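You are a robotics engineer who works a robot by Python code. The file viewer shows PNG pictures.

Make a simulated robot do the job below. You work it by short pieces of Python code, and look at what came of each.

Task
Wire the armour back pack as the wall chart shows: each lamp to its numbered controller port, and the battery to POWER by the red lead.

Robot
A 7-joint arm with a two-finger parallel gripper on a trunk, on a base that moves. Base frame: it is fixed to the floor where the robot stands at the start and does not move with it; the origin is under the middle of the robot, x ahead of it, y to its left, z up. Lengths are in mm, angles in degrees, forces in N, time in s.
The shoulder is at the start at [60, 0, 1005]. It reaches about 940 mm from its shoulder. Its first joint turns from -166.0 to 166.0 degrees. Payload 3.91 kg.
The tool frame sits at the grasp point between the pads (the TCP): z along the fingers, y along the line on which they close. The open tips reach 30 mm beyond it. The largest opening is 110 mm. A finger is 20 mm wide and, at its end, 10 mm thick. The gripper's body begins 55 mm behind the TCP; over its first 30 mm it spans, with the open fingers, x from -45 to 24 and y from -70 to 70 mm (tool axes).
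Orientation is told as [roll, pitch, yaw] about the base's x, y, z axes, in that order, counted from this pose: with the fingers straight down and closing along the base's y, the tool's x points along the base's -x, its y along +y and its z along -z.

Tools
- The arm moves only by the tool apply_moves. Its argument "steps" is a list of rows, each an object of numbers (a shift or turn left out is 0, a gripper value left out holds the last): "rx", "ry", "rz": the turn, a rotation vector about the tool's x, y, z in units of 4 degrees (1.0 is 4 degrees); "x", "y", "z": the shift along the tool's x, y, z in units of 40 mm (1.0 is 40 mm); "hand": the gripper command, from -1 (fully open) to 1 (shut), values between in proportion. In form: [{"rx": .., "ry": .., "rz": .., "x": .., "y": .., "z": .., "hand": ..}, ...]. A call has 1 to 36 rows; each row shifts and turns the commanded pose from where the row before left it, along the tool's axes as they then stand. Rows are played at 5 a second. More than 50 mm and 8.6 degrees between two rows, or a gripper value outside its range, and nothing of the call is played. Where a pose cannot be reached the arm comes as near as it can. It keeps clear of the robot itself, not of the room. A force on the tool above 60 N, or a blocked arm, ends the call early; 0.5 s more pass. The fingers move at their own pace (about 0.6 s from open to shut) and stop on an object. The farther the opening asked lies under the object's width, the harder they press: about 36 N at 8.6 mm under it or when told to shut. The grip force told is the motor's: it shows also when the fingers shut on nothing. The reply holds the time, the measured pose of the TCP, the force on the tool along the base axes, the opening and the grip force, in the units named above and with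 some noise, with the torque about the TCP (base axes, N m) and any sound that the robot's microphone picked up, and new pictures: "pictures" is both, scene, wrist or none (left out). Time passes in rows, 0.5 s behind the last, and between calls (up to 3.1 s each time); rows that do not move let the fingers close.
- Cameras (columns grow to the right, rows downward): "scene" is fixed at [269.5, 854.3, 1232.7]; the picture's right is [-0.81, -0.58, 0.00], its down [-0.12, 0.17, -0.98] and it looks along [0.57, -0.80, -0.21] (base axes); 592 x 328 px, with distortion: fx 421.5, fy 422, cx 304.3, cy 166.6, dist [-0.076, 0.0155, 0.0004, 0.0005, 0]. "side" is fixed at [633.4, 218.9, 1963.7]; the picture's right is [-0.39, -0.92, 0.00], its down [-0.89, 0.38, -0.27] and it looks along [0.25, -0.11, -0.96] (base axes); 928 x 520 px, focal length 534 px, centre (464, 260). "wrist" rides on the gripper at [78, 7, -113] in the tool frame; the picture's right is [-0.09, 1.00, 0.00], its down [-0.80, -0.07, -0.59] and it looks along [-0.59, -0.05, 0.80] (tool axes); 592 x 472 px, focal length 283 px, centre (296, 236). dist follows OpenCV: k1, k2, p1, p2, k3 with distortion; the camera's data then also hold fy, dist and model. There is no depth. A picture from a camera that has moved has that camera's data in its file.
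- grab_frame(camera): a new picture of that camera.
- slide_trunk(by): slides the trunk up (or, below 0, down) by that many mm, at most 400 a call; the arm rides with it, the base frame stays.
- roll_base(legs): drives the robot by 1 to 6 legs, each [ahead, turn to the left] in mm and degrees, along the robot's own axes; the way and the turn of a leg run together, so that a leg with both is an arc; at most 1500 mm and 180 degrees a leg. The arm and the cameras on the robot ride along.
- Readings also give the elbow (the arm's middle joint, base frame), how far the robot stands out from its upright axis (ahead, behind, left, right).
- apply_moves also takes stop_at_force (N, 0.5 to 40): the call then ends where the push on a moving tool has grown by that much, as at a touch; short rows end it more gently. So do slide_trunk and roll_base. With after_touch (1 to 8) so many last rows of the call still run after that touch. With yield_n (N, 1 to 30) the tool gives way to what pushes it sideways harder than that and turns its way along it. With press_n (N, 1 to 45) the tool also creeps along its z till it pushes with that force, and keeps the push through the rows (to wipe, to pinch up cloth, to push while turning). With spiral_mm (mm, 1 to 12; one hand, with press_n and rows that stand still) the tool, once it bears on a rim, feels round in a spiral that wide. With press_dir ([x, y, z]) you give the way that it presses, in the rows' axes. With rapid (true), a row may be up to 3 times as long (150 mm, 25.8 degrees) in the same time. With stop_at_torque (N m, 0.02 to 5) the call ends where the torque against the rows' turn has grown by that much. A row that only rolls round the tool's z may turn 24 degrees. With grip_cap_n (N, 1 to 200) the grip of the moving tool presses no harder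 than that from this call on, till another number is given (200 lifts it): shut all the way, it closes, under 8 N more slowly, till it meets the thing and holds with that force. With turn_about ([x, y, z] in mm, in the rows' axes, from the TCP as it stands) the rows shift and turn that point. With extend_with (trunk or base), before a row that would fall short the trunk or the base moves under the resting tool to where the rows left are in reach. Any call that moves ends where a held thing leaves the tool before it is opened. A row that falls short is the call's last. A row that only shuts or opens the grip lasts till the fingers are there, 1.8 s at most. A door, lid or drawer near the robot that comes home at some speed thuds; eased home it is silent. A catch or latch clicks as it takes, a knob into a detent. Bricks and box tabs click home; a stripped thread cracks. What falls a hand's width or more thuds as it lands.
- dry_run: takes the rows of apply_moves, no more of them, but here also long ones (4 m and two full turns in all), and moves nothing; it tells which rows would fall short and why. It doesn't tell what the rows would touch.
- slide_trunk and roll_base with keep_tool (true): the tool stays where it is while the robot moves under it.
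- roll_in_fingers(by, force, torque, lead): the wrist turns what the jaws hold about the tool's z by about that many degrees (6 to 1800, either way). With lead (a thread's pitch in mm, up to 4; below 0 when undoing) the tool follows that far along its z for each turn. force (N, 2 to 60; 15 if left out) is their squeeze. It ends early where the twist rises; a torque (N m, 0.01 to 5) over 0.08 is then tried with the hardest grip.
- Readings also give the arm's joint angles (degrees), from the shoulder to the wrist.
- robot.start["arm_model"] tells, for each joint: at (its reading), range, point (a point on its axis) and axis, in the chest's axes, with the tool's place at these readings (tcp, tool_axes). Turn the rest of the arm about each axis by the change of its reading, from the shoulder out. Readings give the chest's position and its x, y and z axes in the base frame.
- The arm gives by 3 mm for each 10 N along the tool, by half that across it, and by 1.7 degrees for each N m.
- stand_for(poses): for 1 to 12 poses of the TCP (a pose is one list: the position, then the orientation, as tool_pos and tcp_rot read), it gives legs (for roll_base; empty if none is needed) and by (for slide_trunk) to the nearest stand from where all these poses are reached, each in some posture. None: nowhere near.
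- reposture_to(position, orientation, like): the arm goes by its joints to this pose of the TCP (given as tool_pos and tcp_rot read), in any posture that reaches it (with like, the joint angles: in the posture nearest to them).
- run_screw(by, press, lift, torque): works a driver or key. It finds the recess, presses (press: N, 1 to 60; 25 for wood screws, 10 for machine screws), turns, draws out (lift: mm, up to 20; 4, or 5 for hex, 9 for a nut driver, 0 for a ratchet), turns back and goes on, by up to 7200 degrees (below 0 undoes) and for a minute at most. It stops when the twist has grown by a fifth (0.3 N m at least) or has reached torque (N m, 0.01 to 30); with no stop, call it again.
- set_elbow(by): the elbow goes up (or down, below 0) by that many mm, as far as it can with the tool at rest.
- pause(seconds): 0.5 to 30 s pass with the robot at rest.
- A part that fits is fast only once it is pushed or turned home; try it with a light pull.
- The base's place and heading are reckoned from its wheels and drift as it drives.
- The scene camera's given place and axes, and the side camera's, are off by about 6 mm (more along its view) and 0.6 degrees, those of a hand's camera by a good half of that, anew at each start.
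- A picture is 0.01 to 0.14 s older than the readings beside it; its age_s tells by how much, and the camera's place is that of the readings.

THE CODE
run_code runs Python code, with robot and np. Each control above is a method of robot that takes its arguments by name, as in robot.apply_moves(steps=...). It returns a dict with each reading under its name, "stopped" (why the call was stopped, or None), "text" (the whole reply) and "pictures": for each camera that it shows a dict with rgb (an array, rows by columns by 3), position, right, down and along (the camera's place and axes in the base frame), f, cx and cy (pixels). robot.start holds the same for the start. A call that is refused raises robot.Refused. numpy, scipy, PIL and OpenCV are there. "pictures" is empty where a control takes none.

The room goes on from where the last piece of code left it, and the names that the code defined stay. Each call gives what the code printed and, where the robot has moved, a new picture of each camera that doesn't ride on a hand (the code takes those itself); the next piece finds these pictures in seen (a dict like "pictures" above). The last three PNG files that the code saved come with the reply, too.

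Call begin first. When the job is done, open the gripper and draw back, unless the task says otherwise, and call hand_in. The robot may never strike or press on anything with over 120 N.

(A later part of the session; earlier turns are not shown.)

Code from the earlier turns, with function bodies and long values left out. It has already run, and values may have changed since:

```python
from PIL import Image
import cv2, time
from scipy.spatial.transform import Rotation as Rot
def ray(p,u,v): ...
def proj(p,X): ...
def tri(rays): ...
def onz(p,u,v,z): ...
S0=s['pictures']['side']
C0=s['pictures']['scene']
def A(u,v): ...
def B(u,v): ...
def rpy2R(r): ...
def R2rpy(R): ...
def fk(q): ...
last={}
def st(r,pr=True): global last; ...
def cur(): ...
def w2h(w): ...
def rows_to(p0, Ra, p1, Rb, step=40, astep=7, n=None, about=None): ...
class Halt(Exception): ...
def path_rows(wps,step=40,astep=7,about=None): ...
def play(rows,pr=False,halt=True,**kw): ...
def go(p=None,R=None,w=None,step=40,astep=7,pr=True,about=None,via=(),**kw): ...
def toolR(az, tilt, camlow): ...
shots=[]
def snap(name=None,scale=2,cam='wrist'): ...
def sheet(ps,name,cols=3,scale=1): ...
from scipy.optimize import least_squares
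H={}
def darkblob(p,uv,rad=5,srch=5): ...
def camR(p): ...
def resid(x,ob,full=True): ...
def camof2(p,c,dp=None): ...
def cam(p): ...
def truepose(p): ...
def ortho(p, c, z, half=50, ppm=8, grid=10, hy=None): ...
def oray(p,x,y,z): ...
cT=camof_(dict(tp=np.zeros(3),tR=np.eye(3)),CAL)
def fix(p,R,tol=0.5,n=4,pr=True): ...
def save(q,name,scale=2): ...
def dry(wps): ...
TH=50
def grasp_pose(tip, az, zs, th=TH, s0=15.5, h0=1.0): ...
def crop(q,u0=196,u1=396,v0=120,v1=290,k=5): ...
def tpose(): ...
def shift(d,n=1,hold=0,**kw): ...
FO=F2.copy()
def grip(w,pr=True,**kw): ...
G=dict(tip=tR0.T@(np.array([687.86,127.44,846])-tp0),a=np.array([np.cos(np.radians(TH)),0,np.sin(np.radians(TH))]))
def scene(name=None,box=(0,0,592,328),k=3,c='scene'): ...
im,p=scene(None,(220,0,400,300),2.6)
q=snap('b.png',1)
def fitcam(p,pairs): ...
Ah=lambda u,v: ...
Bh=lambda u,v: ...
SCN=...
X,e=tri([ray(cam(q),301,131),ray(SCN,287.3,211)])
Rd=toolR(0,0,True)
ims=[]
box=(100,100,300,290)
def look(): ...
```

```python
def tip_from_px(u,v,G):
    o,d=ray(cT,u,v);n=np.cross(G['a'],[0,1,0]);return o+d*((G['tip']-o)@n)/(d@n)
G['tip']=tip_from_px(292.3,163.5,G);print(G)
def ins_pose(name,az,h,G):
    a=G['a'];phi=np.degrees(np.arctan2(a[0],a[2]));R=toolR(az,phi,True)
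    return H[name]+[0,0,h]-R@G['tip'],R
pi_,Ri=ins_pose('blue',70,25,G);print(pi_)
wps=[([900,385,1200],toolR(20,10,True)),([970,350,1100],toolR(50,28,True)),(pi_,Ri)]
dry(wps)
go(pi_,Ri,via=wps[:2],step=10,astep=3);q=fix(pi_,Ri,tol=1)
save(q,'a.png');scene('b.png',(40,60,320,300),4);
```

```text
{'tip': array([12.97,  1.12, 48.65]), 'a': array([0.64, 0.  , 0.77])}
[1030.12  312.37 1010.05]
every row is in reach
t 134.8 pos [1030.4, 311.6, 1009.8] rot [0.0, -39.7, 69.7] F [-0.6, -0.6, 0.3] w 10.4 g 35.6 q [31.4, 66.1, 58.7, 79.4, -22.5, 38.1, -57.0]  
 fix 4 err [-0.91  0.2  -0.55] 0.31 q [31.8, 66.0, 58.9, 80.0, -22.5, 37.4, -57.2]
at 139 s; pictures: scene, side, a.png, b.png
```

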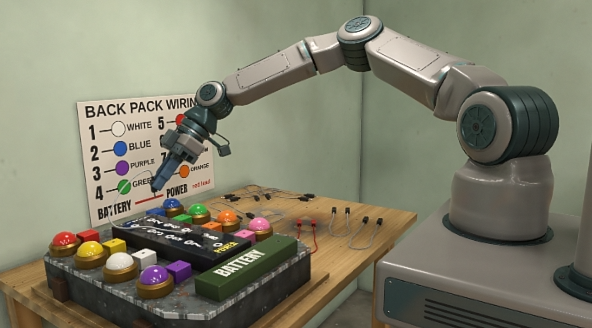

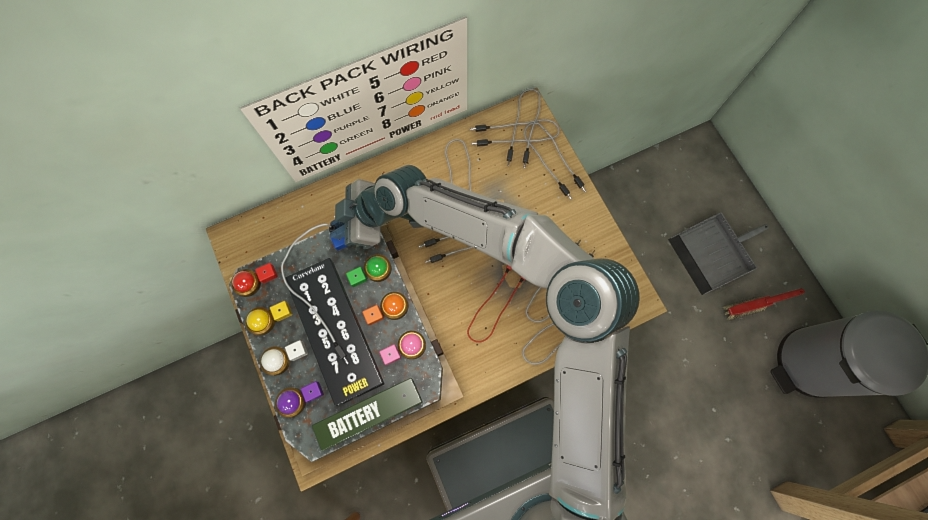

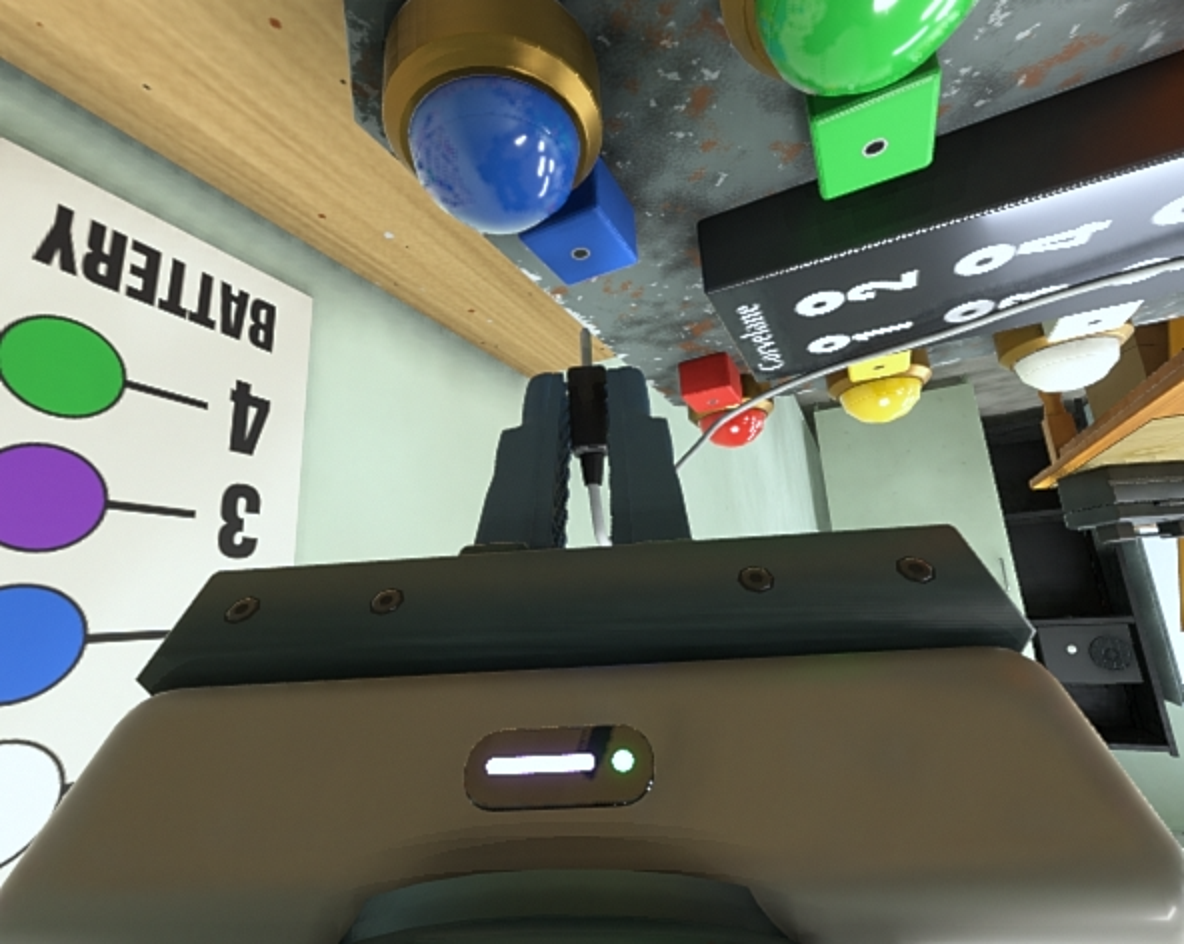

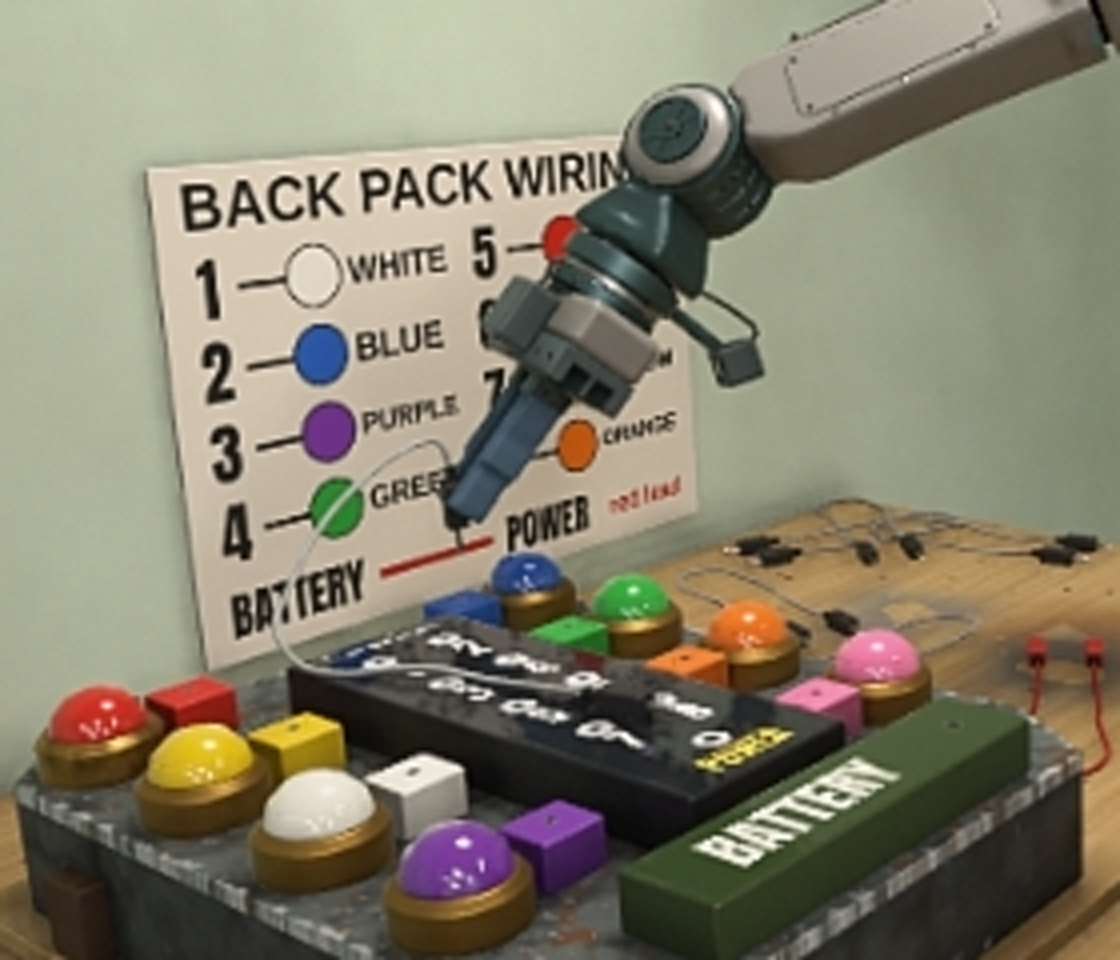

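```python
def overlay_ins(q,name,G,k=10,hw=40):
    tp,tR=truepose(q);c=cam(q);T=proj(cT,G['tip']);u0=int(T[0])-hw;v0=int(T[1])-hw
    im=cv2.resize(q['rgb'][v0:v0+2*hw+30,u0:u0+2*hw],None,fx=k,fy=k,interpolation=cv2.INTER_CUBIC)
    def pt(uv,col): cv2.circle(im,(int((uv[0]-u0+.5)*k),int((uv[1]-v0+.5)*k)),3,col,-1)
    pt(T,(255,0,0));pt(proj(c,H[name]),(0,255,0));pt(proj(cT,G['tip']-G['a']*48.7),(255,0,0))
    t=tp+tR@G['tip'];pt(proj(c,[t[0],t[1],H[name][2]]),(255,255,0))
    print(' tip-hole',(t-H[name]).round(2))
    return im
def overlay_scene(q,G,k=10):
    tp,tR=truepose(q);t=tp+tR@G['tip'];T=proj(SCN,t);u0=int(T[0])-40;v0=int(T[1])-60
    im,_=scene(None,(u0,v0,u0+80,v0+110) if v0+110<=328 else (u0,v0,u0+80,328),k)
    for s_ in (0,14,40,49):
        uv=proj(SCN,t-tR@G['a']*s_);cv2.circle(im,(int((uv[0]-u0+.5)*k),int((uv[1]-v0+.5)*k)),3,(255,0,0),-1)
    o=np.zeros((110*k,80*k,3),np.uint8);o[:im.shape[0],:im.shape[1]]=im
    return o
pi_,Ri=ins_pose('blue',70,5,G)
go(pi_,Ri,step=5);q=fix(pi_,Ri,tol=0.9,n=6)
sheet([overlay_ins(q,'blue',G,7),overlay_scene(q,G,7)],'a.png',2)
```

```text
t 140.0 pos [1029.8, 312.4, 989.8] rot [-0.3, -40.0, 70.0] F [0.0, -0.1, -1.0] w 10.4 g 36.3 q [31.3, 67.8, 58.0, 79.9, -23.0, 36.0, -57.9]  
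 fix 6 err [-1.96  0.99  0.4 ] 0.21 q [31.5, 67.5, 57.9, 80.4, -22.9, 35.9, -57.9]
 tip-hole [-1.78  0.94  5.41]
at 146 s; pictures: scene, side, a.png
```

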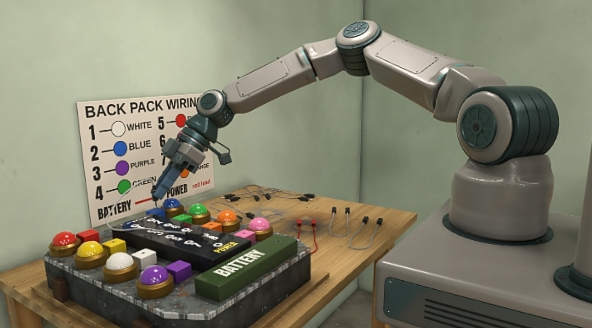

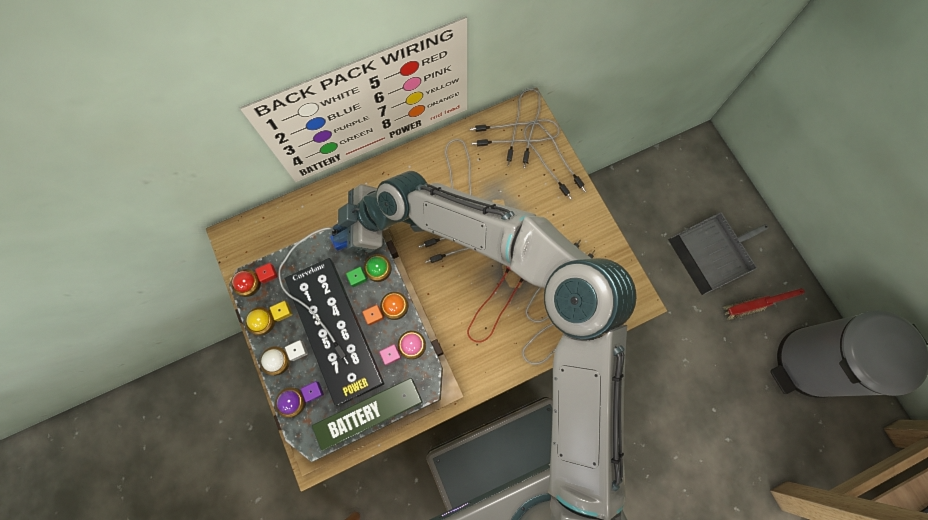

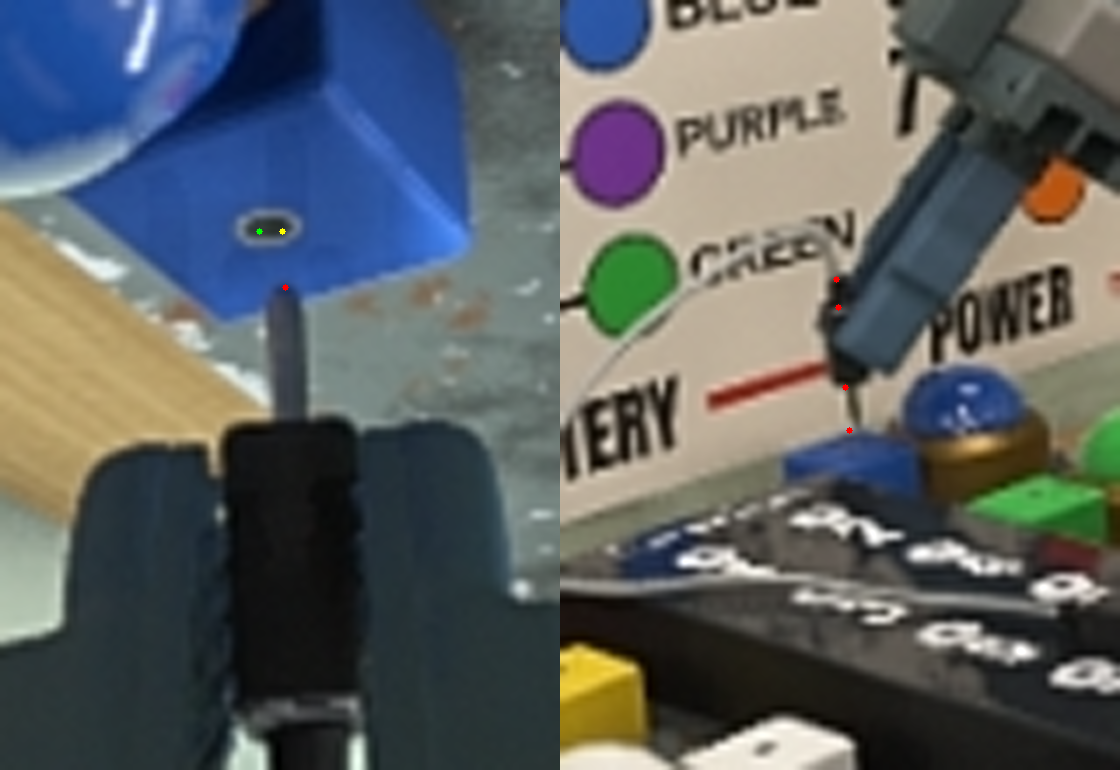

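```python
def fix(p,R,n=3,pr=True,gains=(1,.5,.35,.3,.3,.3)):
    p=np.array(p,float)
    for i in range(n+1):
        q=snap();shots.pop();tp,tR=truepose(q)
        e=np.linalg.norm(tp-p);rv=Rot.from_matrix(tR.T@R).as_rotvec();ea=np.degrees(np.linalg.norm(rv))
        if i==n: break
        if e>15 or ea>6: raise Halt('fix too far %s %s'%(e,ea))
        g=gains[i]
        play(rows_to(tp,tR,tp+g*(p-tp),tR@Rot.from_rotvec(rv*g).as_matrix())+[{}])
    if pr: print(' fix err',(tp-p).round(2),round(ea,2),'q',last['joint angles'])
    return q
def brief(r):
    print([l for l in r['text'].split('\n') if not l.startswith(('time','tool_pos','tcp_rot','joint','elbow','trunk','robot x','stands','chest'))])
pi_=pi_+np.array([-.6,.2,-2])
q=fix(pi_,Ri,n=4)
r=st(robot.apply_moves(steps=[{}]*10,press_n=16,spiral_mm=5,press_dir=G['a'].tolist()));brief(r)
q=snap()
sheet([overlay_ins(q,'blue',G,7),overlay_scene(q,G,7)],'a.png',2)
```

```text
fix err [ 0.14 -0.41 -0.29] 0.38 q [31.5, 68.2, 58.1, 79.8, -22.8, 36.2, -58.3]
t 153.7 pos [1029.7, 310.1, 968.2] rot [-0.1, -43.2, 69.6] F [-2.2, -1.6, 2.8] w 10.4 g 36.6 q [32.9, 71.5, 59.0, 80.7, -22.8, 32.9, -60.9] STOP stopped in row 10: it sank and bears again, or is held from two sides; the commanded pose is now the measured one
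['force: [-2.2, -1.6, 2.8]', 'mean force: [0.52, 0.57, 5.56]', 'torque: [-0.05, 0.08, 0.0]', 'gripper_width: 10.4', 'grip_force: 36.6', 'the tool went since the first touch: [-0.9, -1.7, -10.1]', 'heard: snap', 'stopped in row 10: it sank and bears again, or is held from two sides; the commanded pose is now the measured one']
 tip-hole [  1.99   2.76 -14.6 ]
at 154 s; pictures: scene, side, a.png
```

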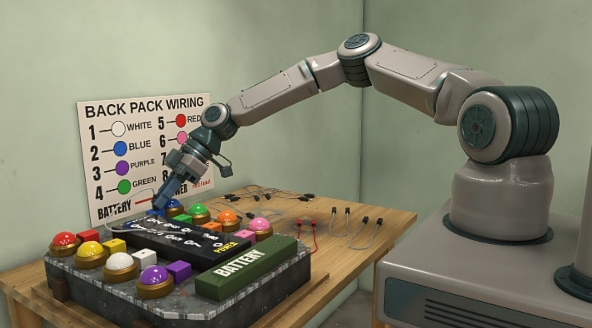

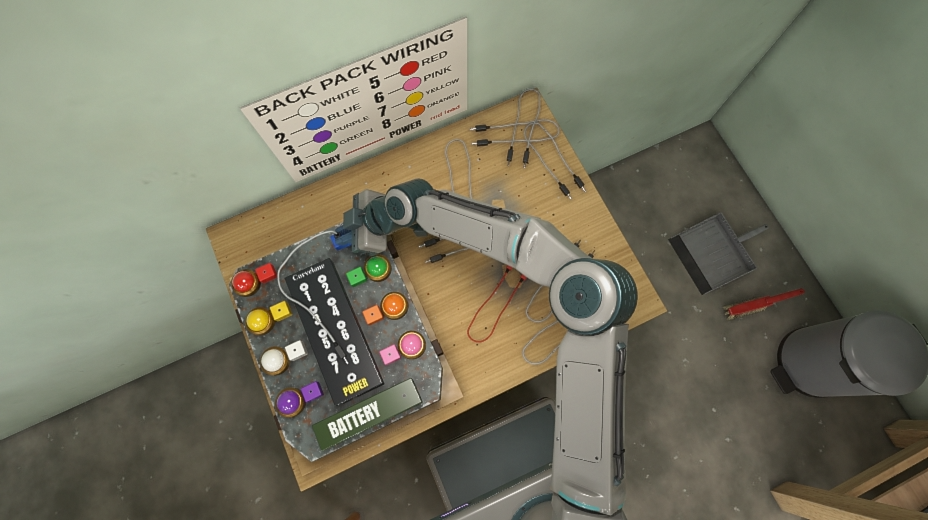

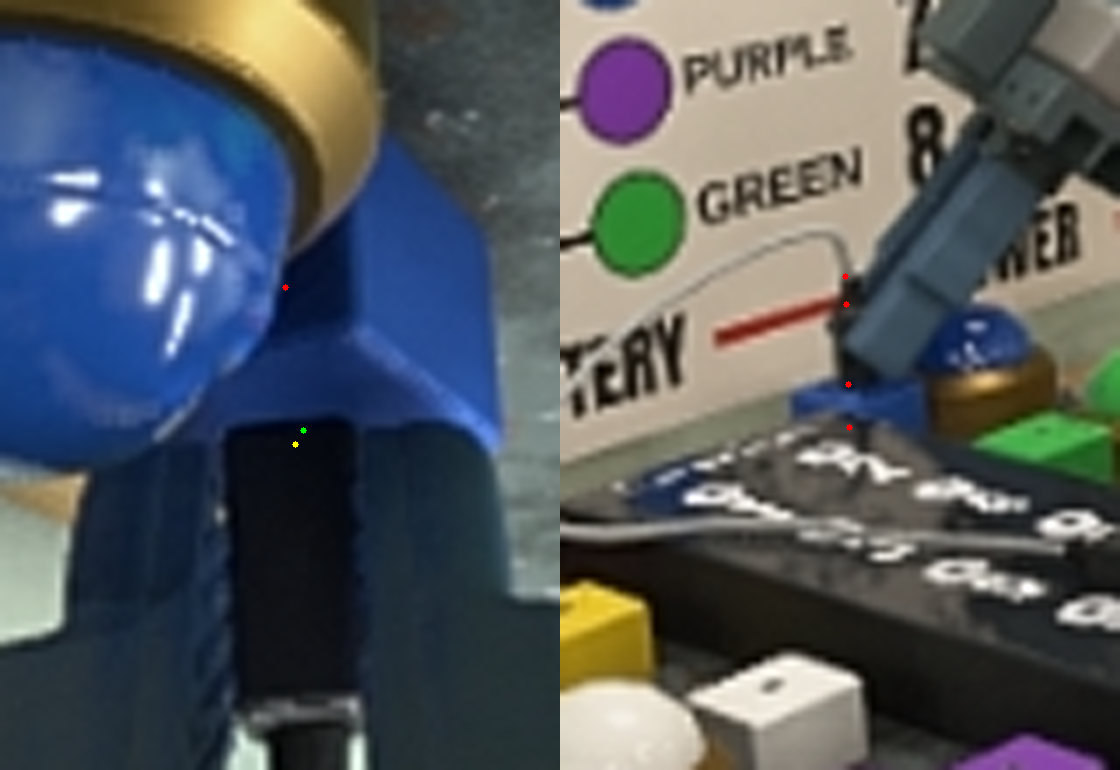

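```python
print(robot.pause(seconds=1)['force'])
r=shift((0,0,3),n=6,stop_at_force=4,halt=False);brief(r)
print(robot.pause(seconds=1)['force']);tp,tR=tpose();print(tp+tR@G['tip']-H['blue'])
```

```text
[-2.0, -2.1, 2.7]
['force: [-1.9, -1.6, -1.9]', 'torque: [-0.13, 0.08, 0.04]', 'gripper_width: 10.4', 'grip_force: 36.1']
[-2.9, -2.0, -2.8]
[ -0.2    2.26 -15.7 ]
at 158 s; pictures: scene, side
```

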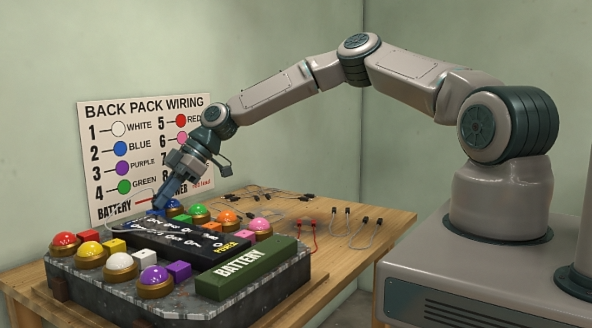

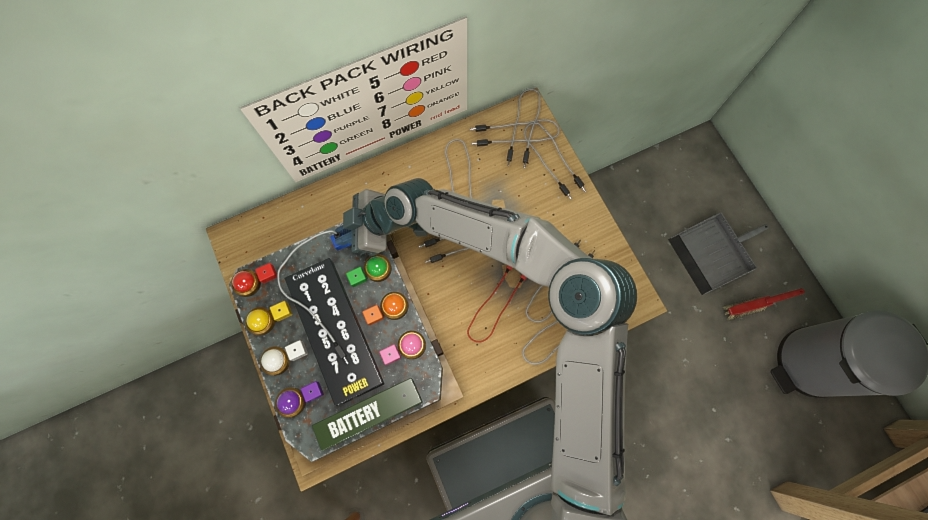

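```python
shift((0,0,-1.5));grip(24)
p,R=cur();go(p-R[:,2]*35,R,step=8);q=snap()
go(p-R[:,2]*35+[0,0,60],R,step=15)
go([860,400,1050],toolR(0,0,True),via=[([950,340,1110],toolR(30,15,True))]);qa=snap()
go([850,405,1010],toolR(180,25,False));qb=snap()
sheet([crop(q,k=4),crop(qa,196,396,0,170,4)],'a.png',2)
sheet([ortho(x,(815,403),953,45,9) for x in (qa,qb)],'b.png',2)
```

```text
t 159.4 pos [1029.9, 310.3, 967.9] rot [0.1, -43.1, 69.6] F [0.5, 0.3, -0.2] w 23.5 g 0.0 q [32.8, 71.4, 59.0, 80.6, -22.8, 33.0, -60.9]  
t 160.9 pos [1020.5, 287.5, 993.8] rot [-0.1, -43.0, 69.7] F [0.9, -0.8, 0.5] w 23.5 g 0.0 q [36.5, 68.7, 60.6, 83.1, -21.8, 34.9, -61.4]  
t 162.4 pos [1023.2, 287.8, 1053.8] rot [-0.2, -43.1, 69.6] F [0.1, 0.2, 0.0] w 23.5 g 0.1 q [37.1, 63.6, 63.0, 81.9, -19.4, 39.7, -59.4]  
t 165.4 pos [860.1, 401.9, 1050.1] rot [0.1, -0.2, -0.1] F [0.1, 0.6, -0.8] w 23.5 g 0.1 q [-7.1, 35.2, 23.5, 96.0, -17.0, 52.1, 38.5]  
t 166.9 pos [849.5, 402.9, 1010.1] rot [0.3, 25.2, 0.0] F [-0.4, 0.5, 0.2] w 23.5 g 0.0 q [-5.3, 50.2, 26.0, 80.2, -8.2, 75.9, 31.3]
at 167 s; pictures: scene, side, a.png, b.png
```

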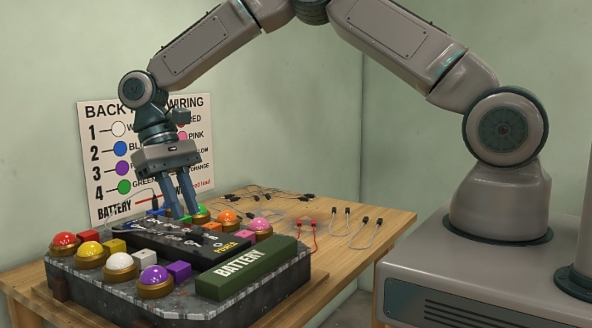

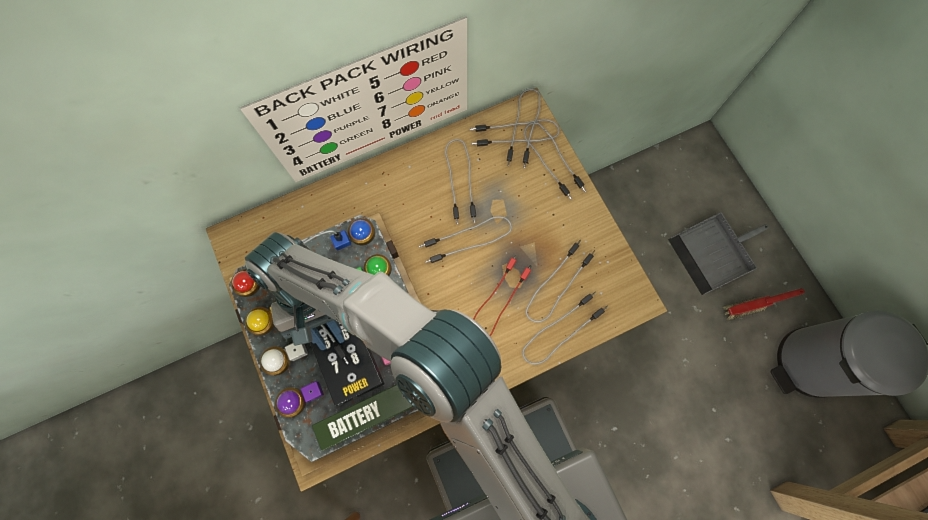

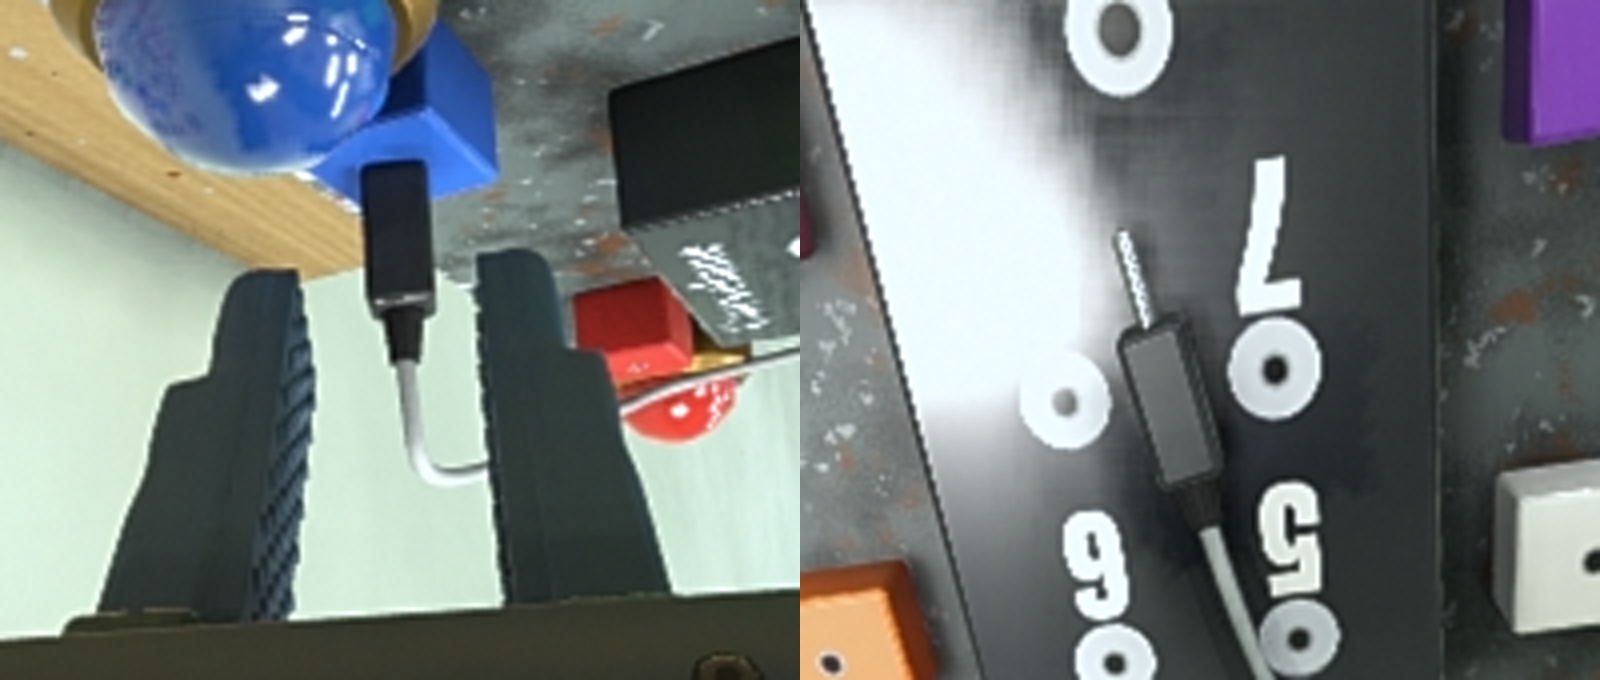

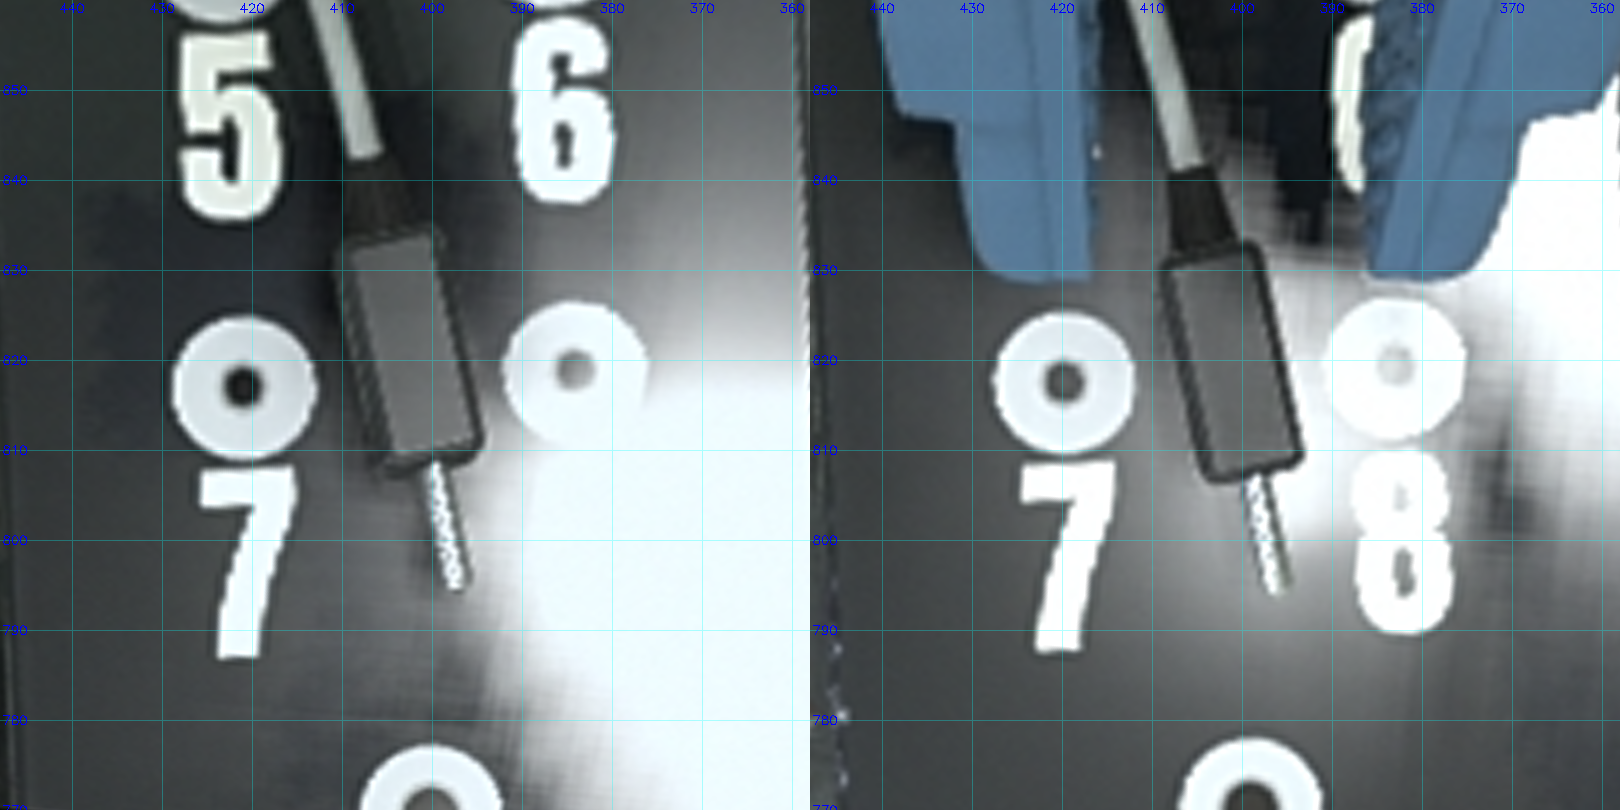

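```python
def plug_overlay(q,tip,az,zs,k=4,box=(216,376,130,280)):
    a=np.array([np.cos(np.radians(az)),np.sin(np.radians(az)),0]);t=np.array([tip[0],tip[1],zs+6.])
    im=crop(q,*box,k=k)
    for s_ in (0,48.7):
        uv=proj(cam(q),t-a*s_);cv2.circle(im,(int((uv[0]-box[0]+.5)*k),int((uv[1]-box[2]+.5)*k)),3,(255,0,0),-1)
    return im
def pick_down(tip,az,zs,th=TH,w=24,hov=30,via=()):
    global PK
    pg,Rg=grasp_pose(tip,az,zs,th,s0=15.5,h0=0)
    go(pg+[0,0,hov],Rg,w=w,via=via,step=25,astep=5,pr=False)
    go(pg+[0,0,8],Rg,step=8,pr=False);fix(pg+[0,0,8],Rg,n=3)
    r=shift((0,0,-13),n=9,stop_at_force=3,halt=False,pr=False)
    q=snap();tp,tR=truepose(q);c=tp+tR@(np.array([-10,0,30.])+FO);print(' touch',bool(r['stopped']),'corner h',round(c[2]-zs,2),'d',(tp-pg).round(2))
    a=np.array([np.cos(np.radians(az)),np.sin(np.radians(az)),0])
    PK=dict(tip=tR.T@(np.array([tip[0],tip[1],zs+6.])-tp),a=tR.T@a,zs=zs,q=q,th=th)
    PK['a'][1]=0;PK['a']/=np.linalg.norm(PK['a'])
    return plug_overlay(q,tip,az,zs)
def find_tip(q,guess):
    pass
def pick_up(lift=40):
    global G
    grip(0);q1=snap()
    go(cur()[0]+[0,0,lift],None,step=10,pr=False);q2=snap()
    G=dict(tip=PK['tip'].copy(),a=PK['a'].copy());G['tip'][1]=1.1;print(G,proj(cT,G['tip']),'w',q2['w'])
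    ims=[]
    for q in (q1,q2):
        im=crop(q,216,376,130,280,4)
        for s_ in (0,48.7):
            uv=proj(cT,G['tip']-G['a']*s_);cv2.circle(im,(int((uv[0]-216+.5)*4),int((uv[1]-130+.5)*4)),3,(255,0,0),-1)
        ims.append(im)
    return ims
im=pick_down((794.0,396.6),192,947)
Image.fromarray(im).save('a.png')
```

```text
fix err [-1.   -0.08  1.06] 0.18 q [-10.0, 67.3, 25.9, 59.5, -8.4, 105.1, 22.2]
t 174.7 pos [837.1, 406.1, 972.1] rot [0.0, 50.2, 12.1] F [-0.1, -1.0, 1.3] w 23.9 g 0.0 q [-10.2, 68.2, 25.7, 59.3, -8.5, 104.4, 22.0] STOP stopped in row 8: the force on the tool changed by as much as was asked; the commanded pose now lies on the row's line, as far along as the tool got
 touch True corner h -1.78 d [ 0.47  1.3  -1.8 ]
at 175 s; pictures: scene, side, a.png
```

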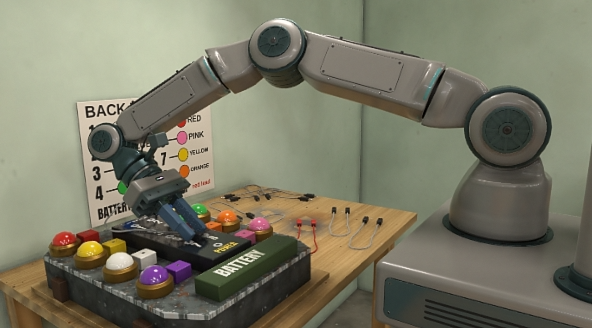

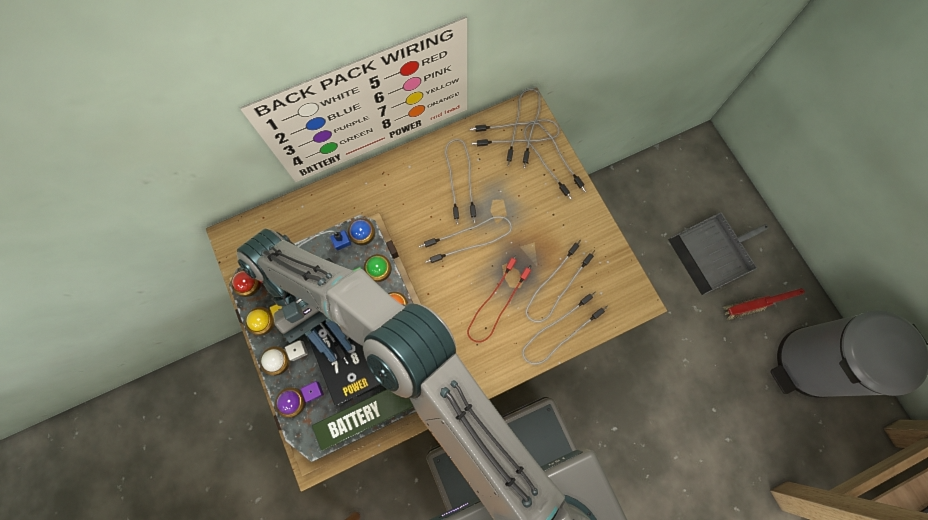

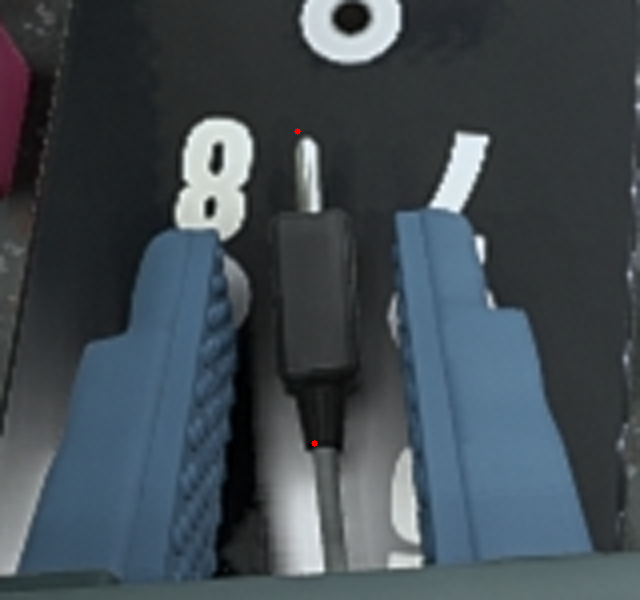

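```python
def G_from_px(u,v,a):
    a=np.array(a,float);n=np.array([a[2],0,-a[0]])  # 'up' of the lying plug, tool frame
    c=np.array([-10,0,30.])+FO+6*n
    o,d=ray(cT,u,v);return dict(tip=o+d*((c-o)@n)/(d@n),a=a)
ims=pick_up(35)
sheet(ims,'a.png',2)
```

```text
t 175.9 pos [838.1, 405.5, 971.4] rot [-0.1, 50.2, 12.1] F [1.6, 0.5, 0.7] w 10.7 g 36.2 q [-10.3, 68.3, 25.7, 58.9, -8.6, 104.6, 22.0]  
{'tip': array([14.45,  1.1 , 46.94]), 'a': array([0.64, 0.  , 0.77])} [292.01 162.27] w 10.7
at 178 s; pictures: scene, side, a.png
```

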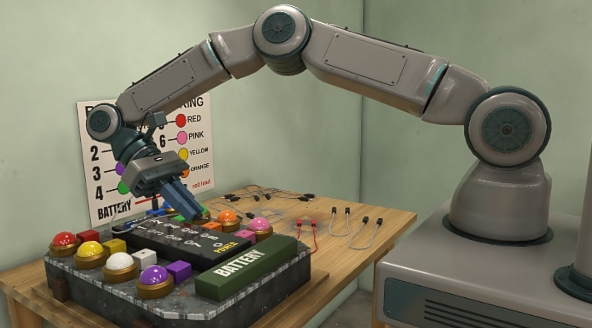

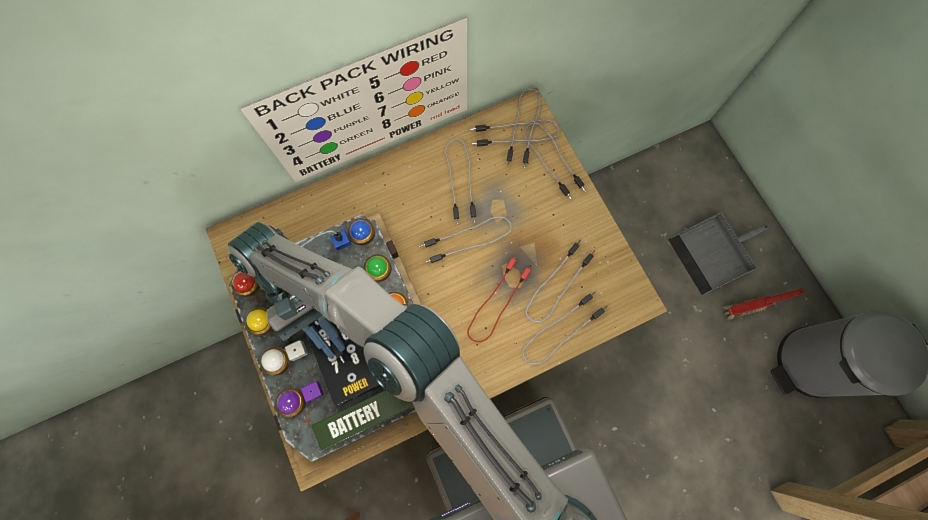

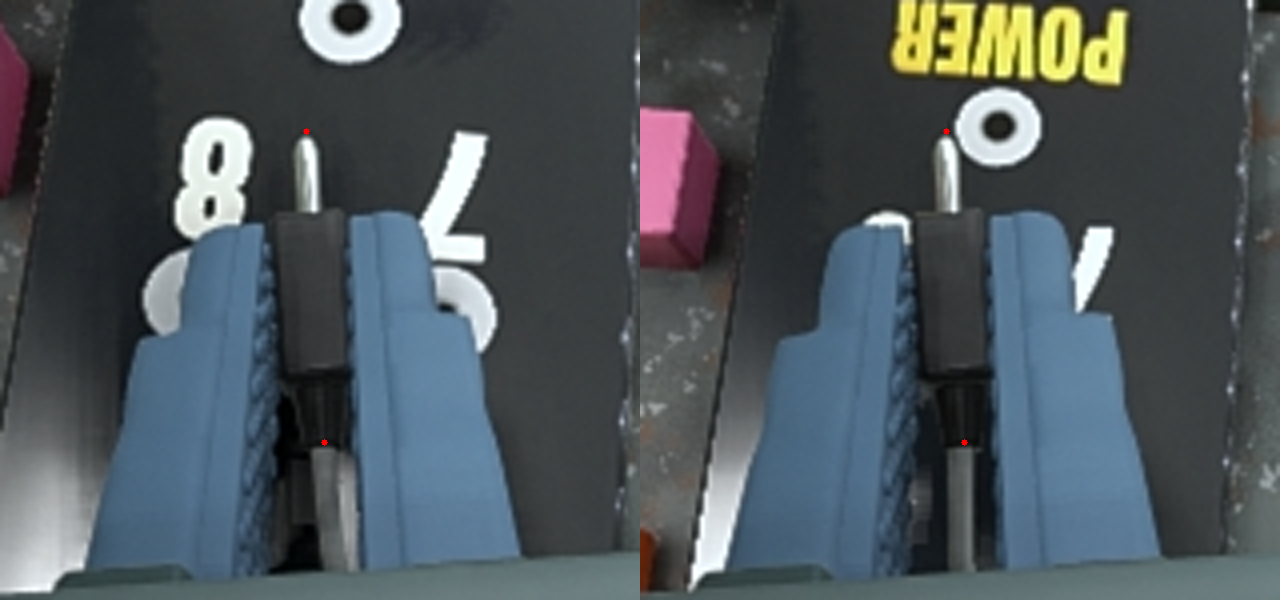

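```python
G=G_from_px(292.0,163.3,G['a']);print(G)
def hover(name,az,via=(),h=4,step=12):
    pi_,Ri=ins_pose(name,az,35,G)
    go(pi_,Ri,via=via,step=step,astep=4,pr=False)
    pi_,Ri=ins_pose(name,az,h,G)
    go(pi_,Ri,step=6,pr=False);q=fix(pi_,Ri,n=3)
    sheet([overlay_ins(q,name,G,6),overlay_scene(q,G,6)],'a.png',2)
    return q
q=hover('p2',0,via=[([900,390,1080],toolR(180,20,False)),([960,380,1090],toolR(0,20,True))])
```

```text
{'tip': array([13.25,  0.97, 48.29]), 'a': array([0.64, 0.  , 0.77])}
 fix err [-0.95 -0.7   0.96] 0.2 q [-50.6, 43.3, -33.6, 108.2, -49.2, -2.4, 82.7]
 tip-hole [-1.05 -0.8   4.91]
at 188 s; pictures: scene, side, a.png
```

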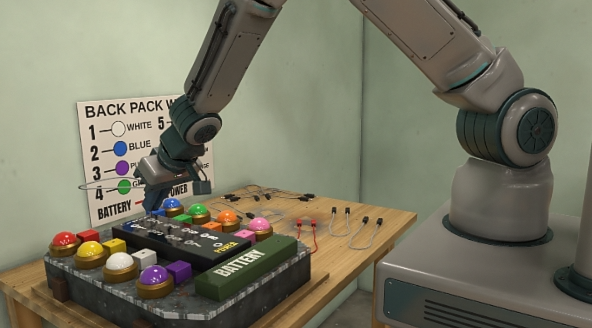

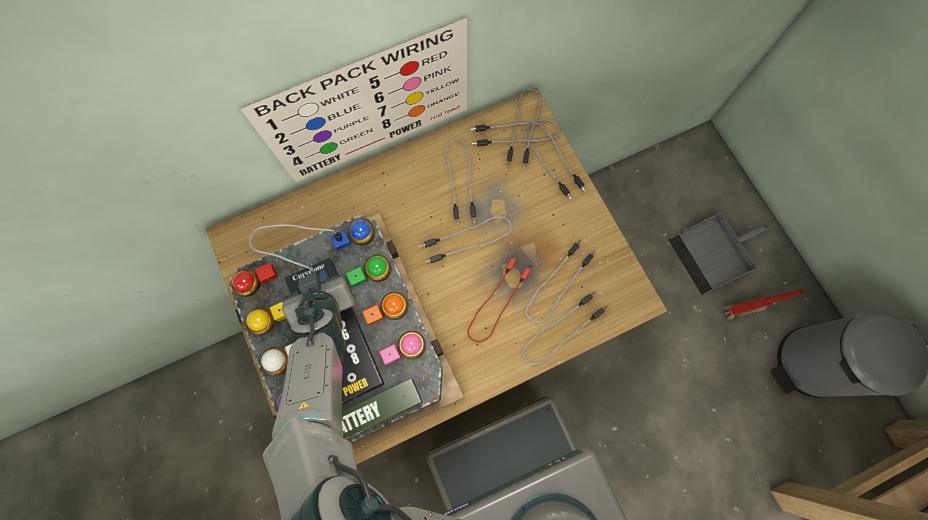

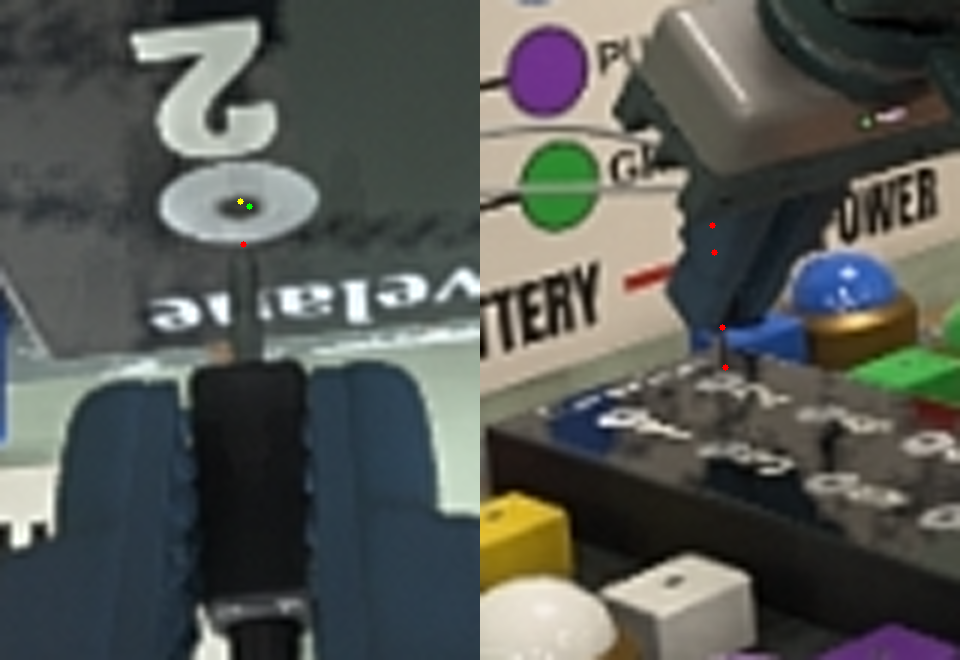

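```python
def press(name,f=16,sp=5):
    r=st(robot.apply_moves(steps=[{}]*10,press_n=f,spiral_mm=sp,press_dir=G['a'].tolist()));brief(r)
    q=snap()
    sheet([overlay_ins(q,name,G,6),overlay_scene(q,G,6)],'b.png',2)
    return r
r=press('p2')
```

```text
t 192.5 pos [945.1, 389.0, 977.3] rot [0.2, -42.9, -0.1] F [-2.2, -1.1, 3.1] w 10.7 g 35.3 q [-58.8, 50.8, -44.2, 109.7, -41.4, -10.9, 82.7] STOP stopped in row 10: it sank and bears again, or is held from two sides; the commanded pose is now the measured one
['force: [-2.2, -1.1, 3.1]', 'mean force: [0.41, -0.17, 5.66]', 'torque: [0.04, 0.01, 0.05]', 'gripper_width: 10.7', 'grip_force: 35.3', 'the tool went since the first touch: [-1.7, -0.2, -10.0]', 'heard: snap', 'stopped in row 10: it sank and bears again, or is held from two sides; the commanded pose is now the measured one']
 tip-hole [  0.09  -1.25 -14.78]
at 193 s; pictures: scene, side, b.png
```

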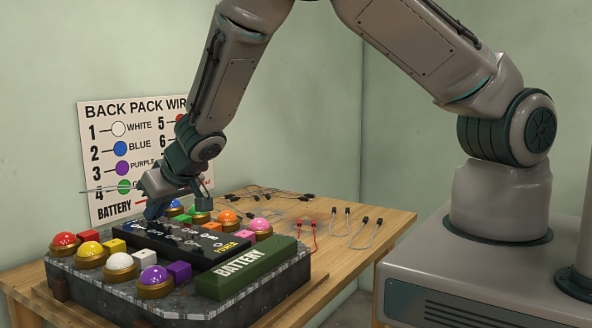

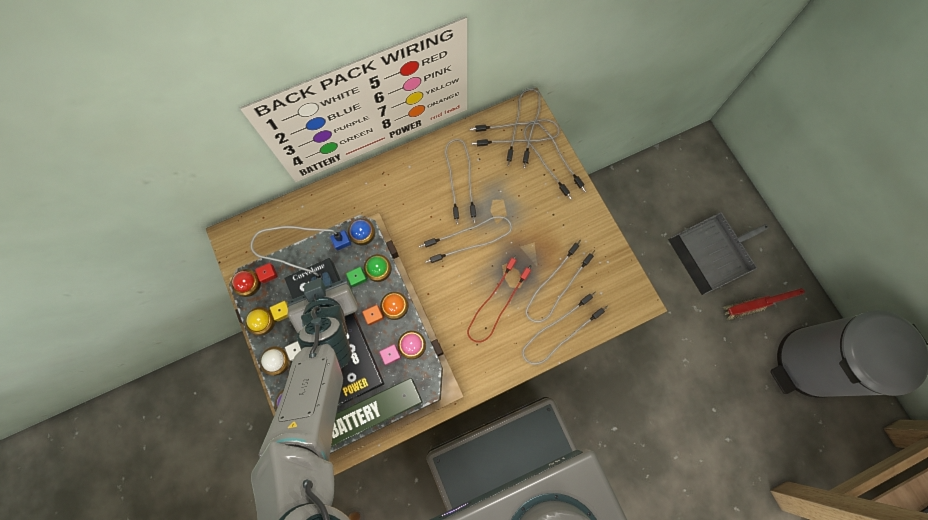

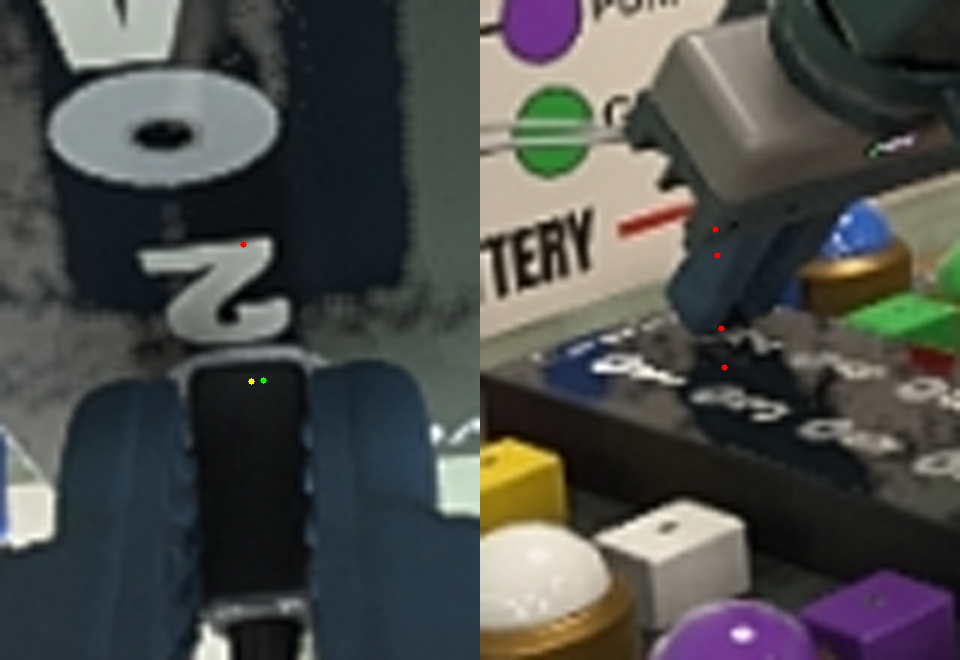

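```python
def release(name,back=35,up=70,w=23):
    r=shift((0,0,3),n=6,stop_at_force=5,halt=False);F=robot.pause(seconds=0.8)['force'];tp,tR=tpose()
    print(' pull',F,(tp+tR@G['tip']-H[name]).round(1),[l for l in r['text'].split('\n') if 'heard' in l])
    shift((0,0,-1.5));grip(w,pr=False)
    p,R=cur();go(p-R[:,2]*back,R,step=8,pr=False);q=snap()
    go(p-R[:,2]*back+[0,0,up],R,step=15,pr=False)
    return q
q=release('p2')
go([880,300,1180],toolR(0,0,True));qa=snap()
go([800,50,1130],toolR(0,0,True),w=110);qb=snap()
go([980,0,1100],toolR(0,10,True));qc=snap()
sheet([cv2.resize(q['rgb'][60:300,146:446],(592,472)),qa,qb,qc],'a.png',2,1.5)
```

```text
pull [-3.3, 0.6, -3.2] [  0.2   0.4 -16.2] []
t 201.7 pos [879.3, 299.8, 1180.7] rot [0.0, 0.0, 0.3] F [-1.2, -0.6, 0.5] w 22.7 g 0.1 q [-1.6, 23.2, 15.3, 89.8, -6.5, 67.7, 19.0]  
t 204.2 pos [800.9, 49.2, 1131.6] rot [0.0, 0.0, -0.1] F [-0.2, -0.4, -0.5] w 109.8 g 0.0 q [22.8, 15.1, 6.3, 110.2, -2.1, 54.8, -14.3]  
t 206.0 pos [980.0, 0.2, 1101.5] rot [-0.2, -9.8, 0.0] F [0.6, 0.6, 0.7] w 109.8 g 0.0 q [21.7, 38.5, 6.1, 78.0, -1.6, 54.2, -15.3]
at 206 s; pictures: scene, side, a.png
```

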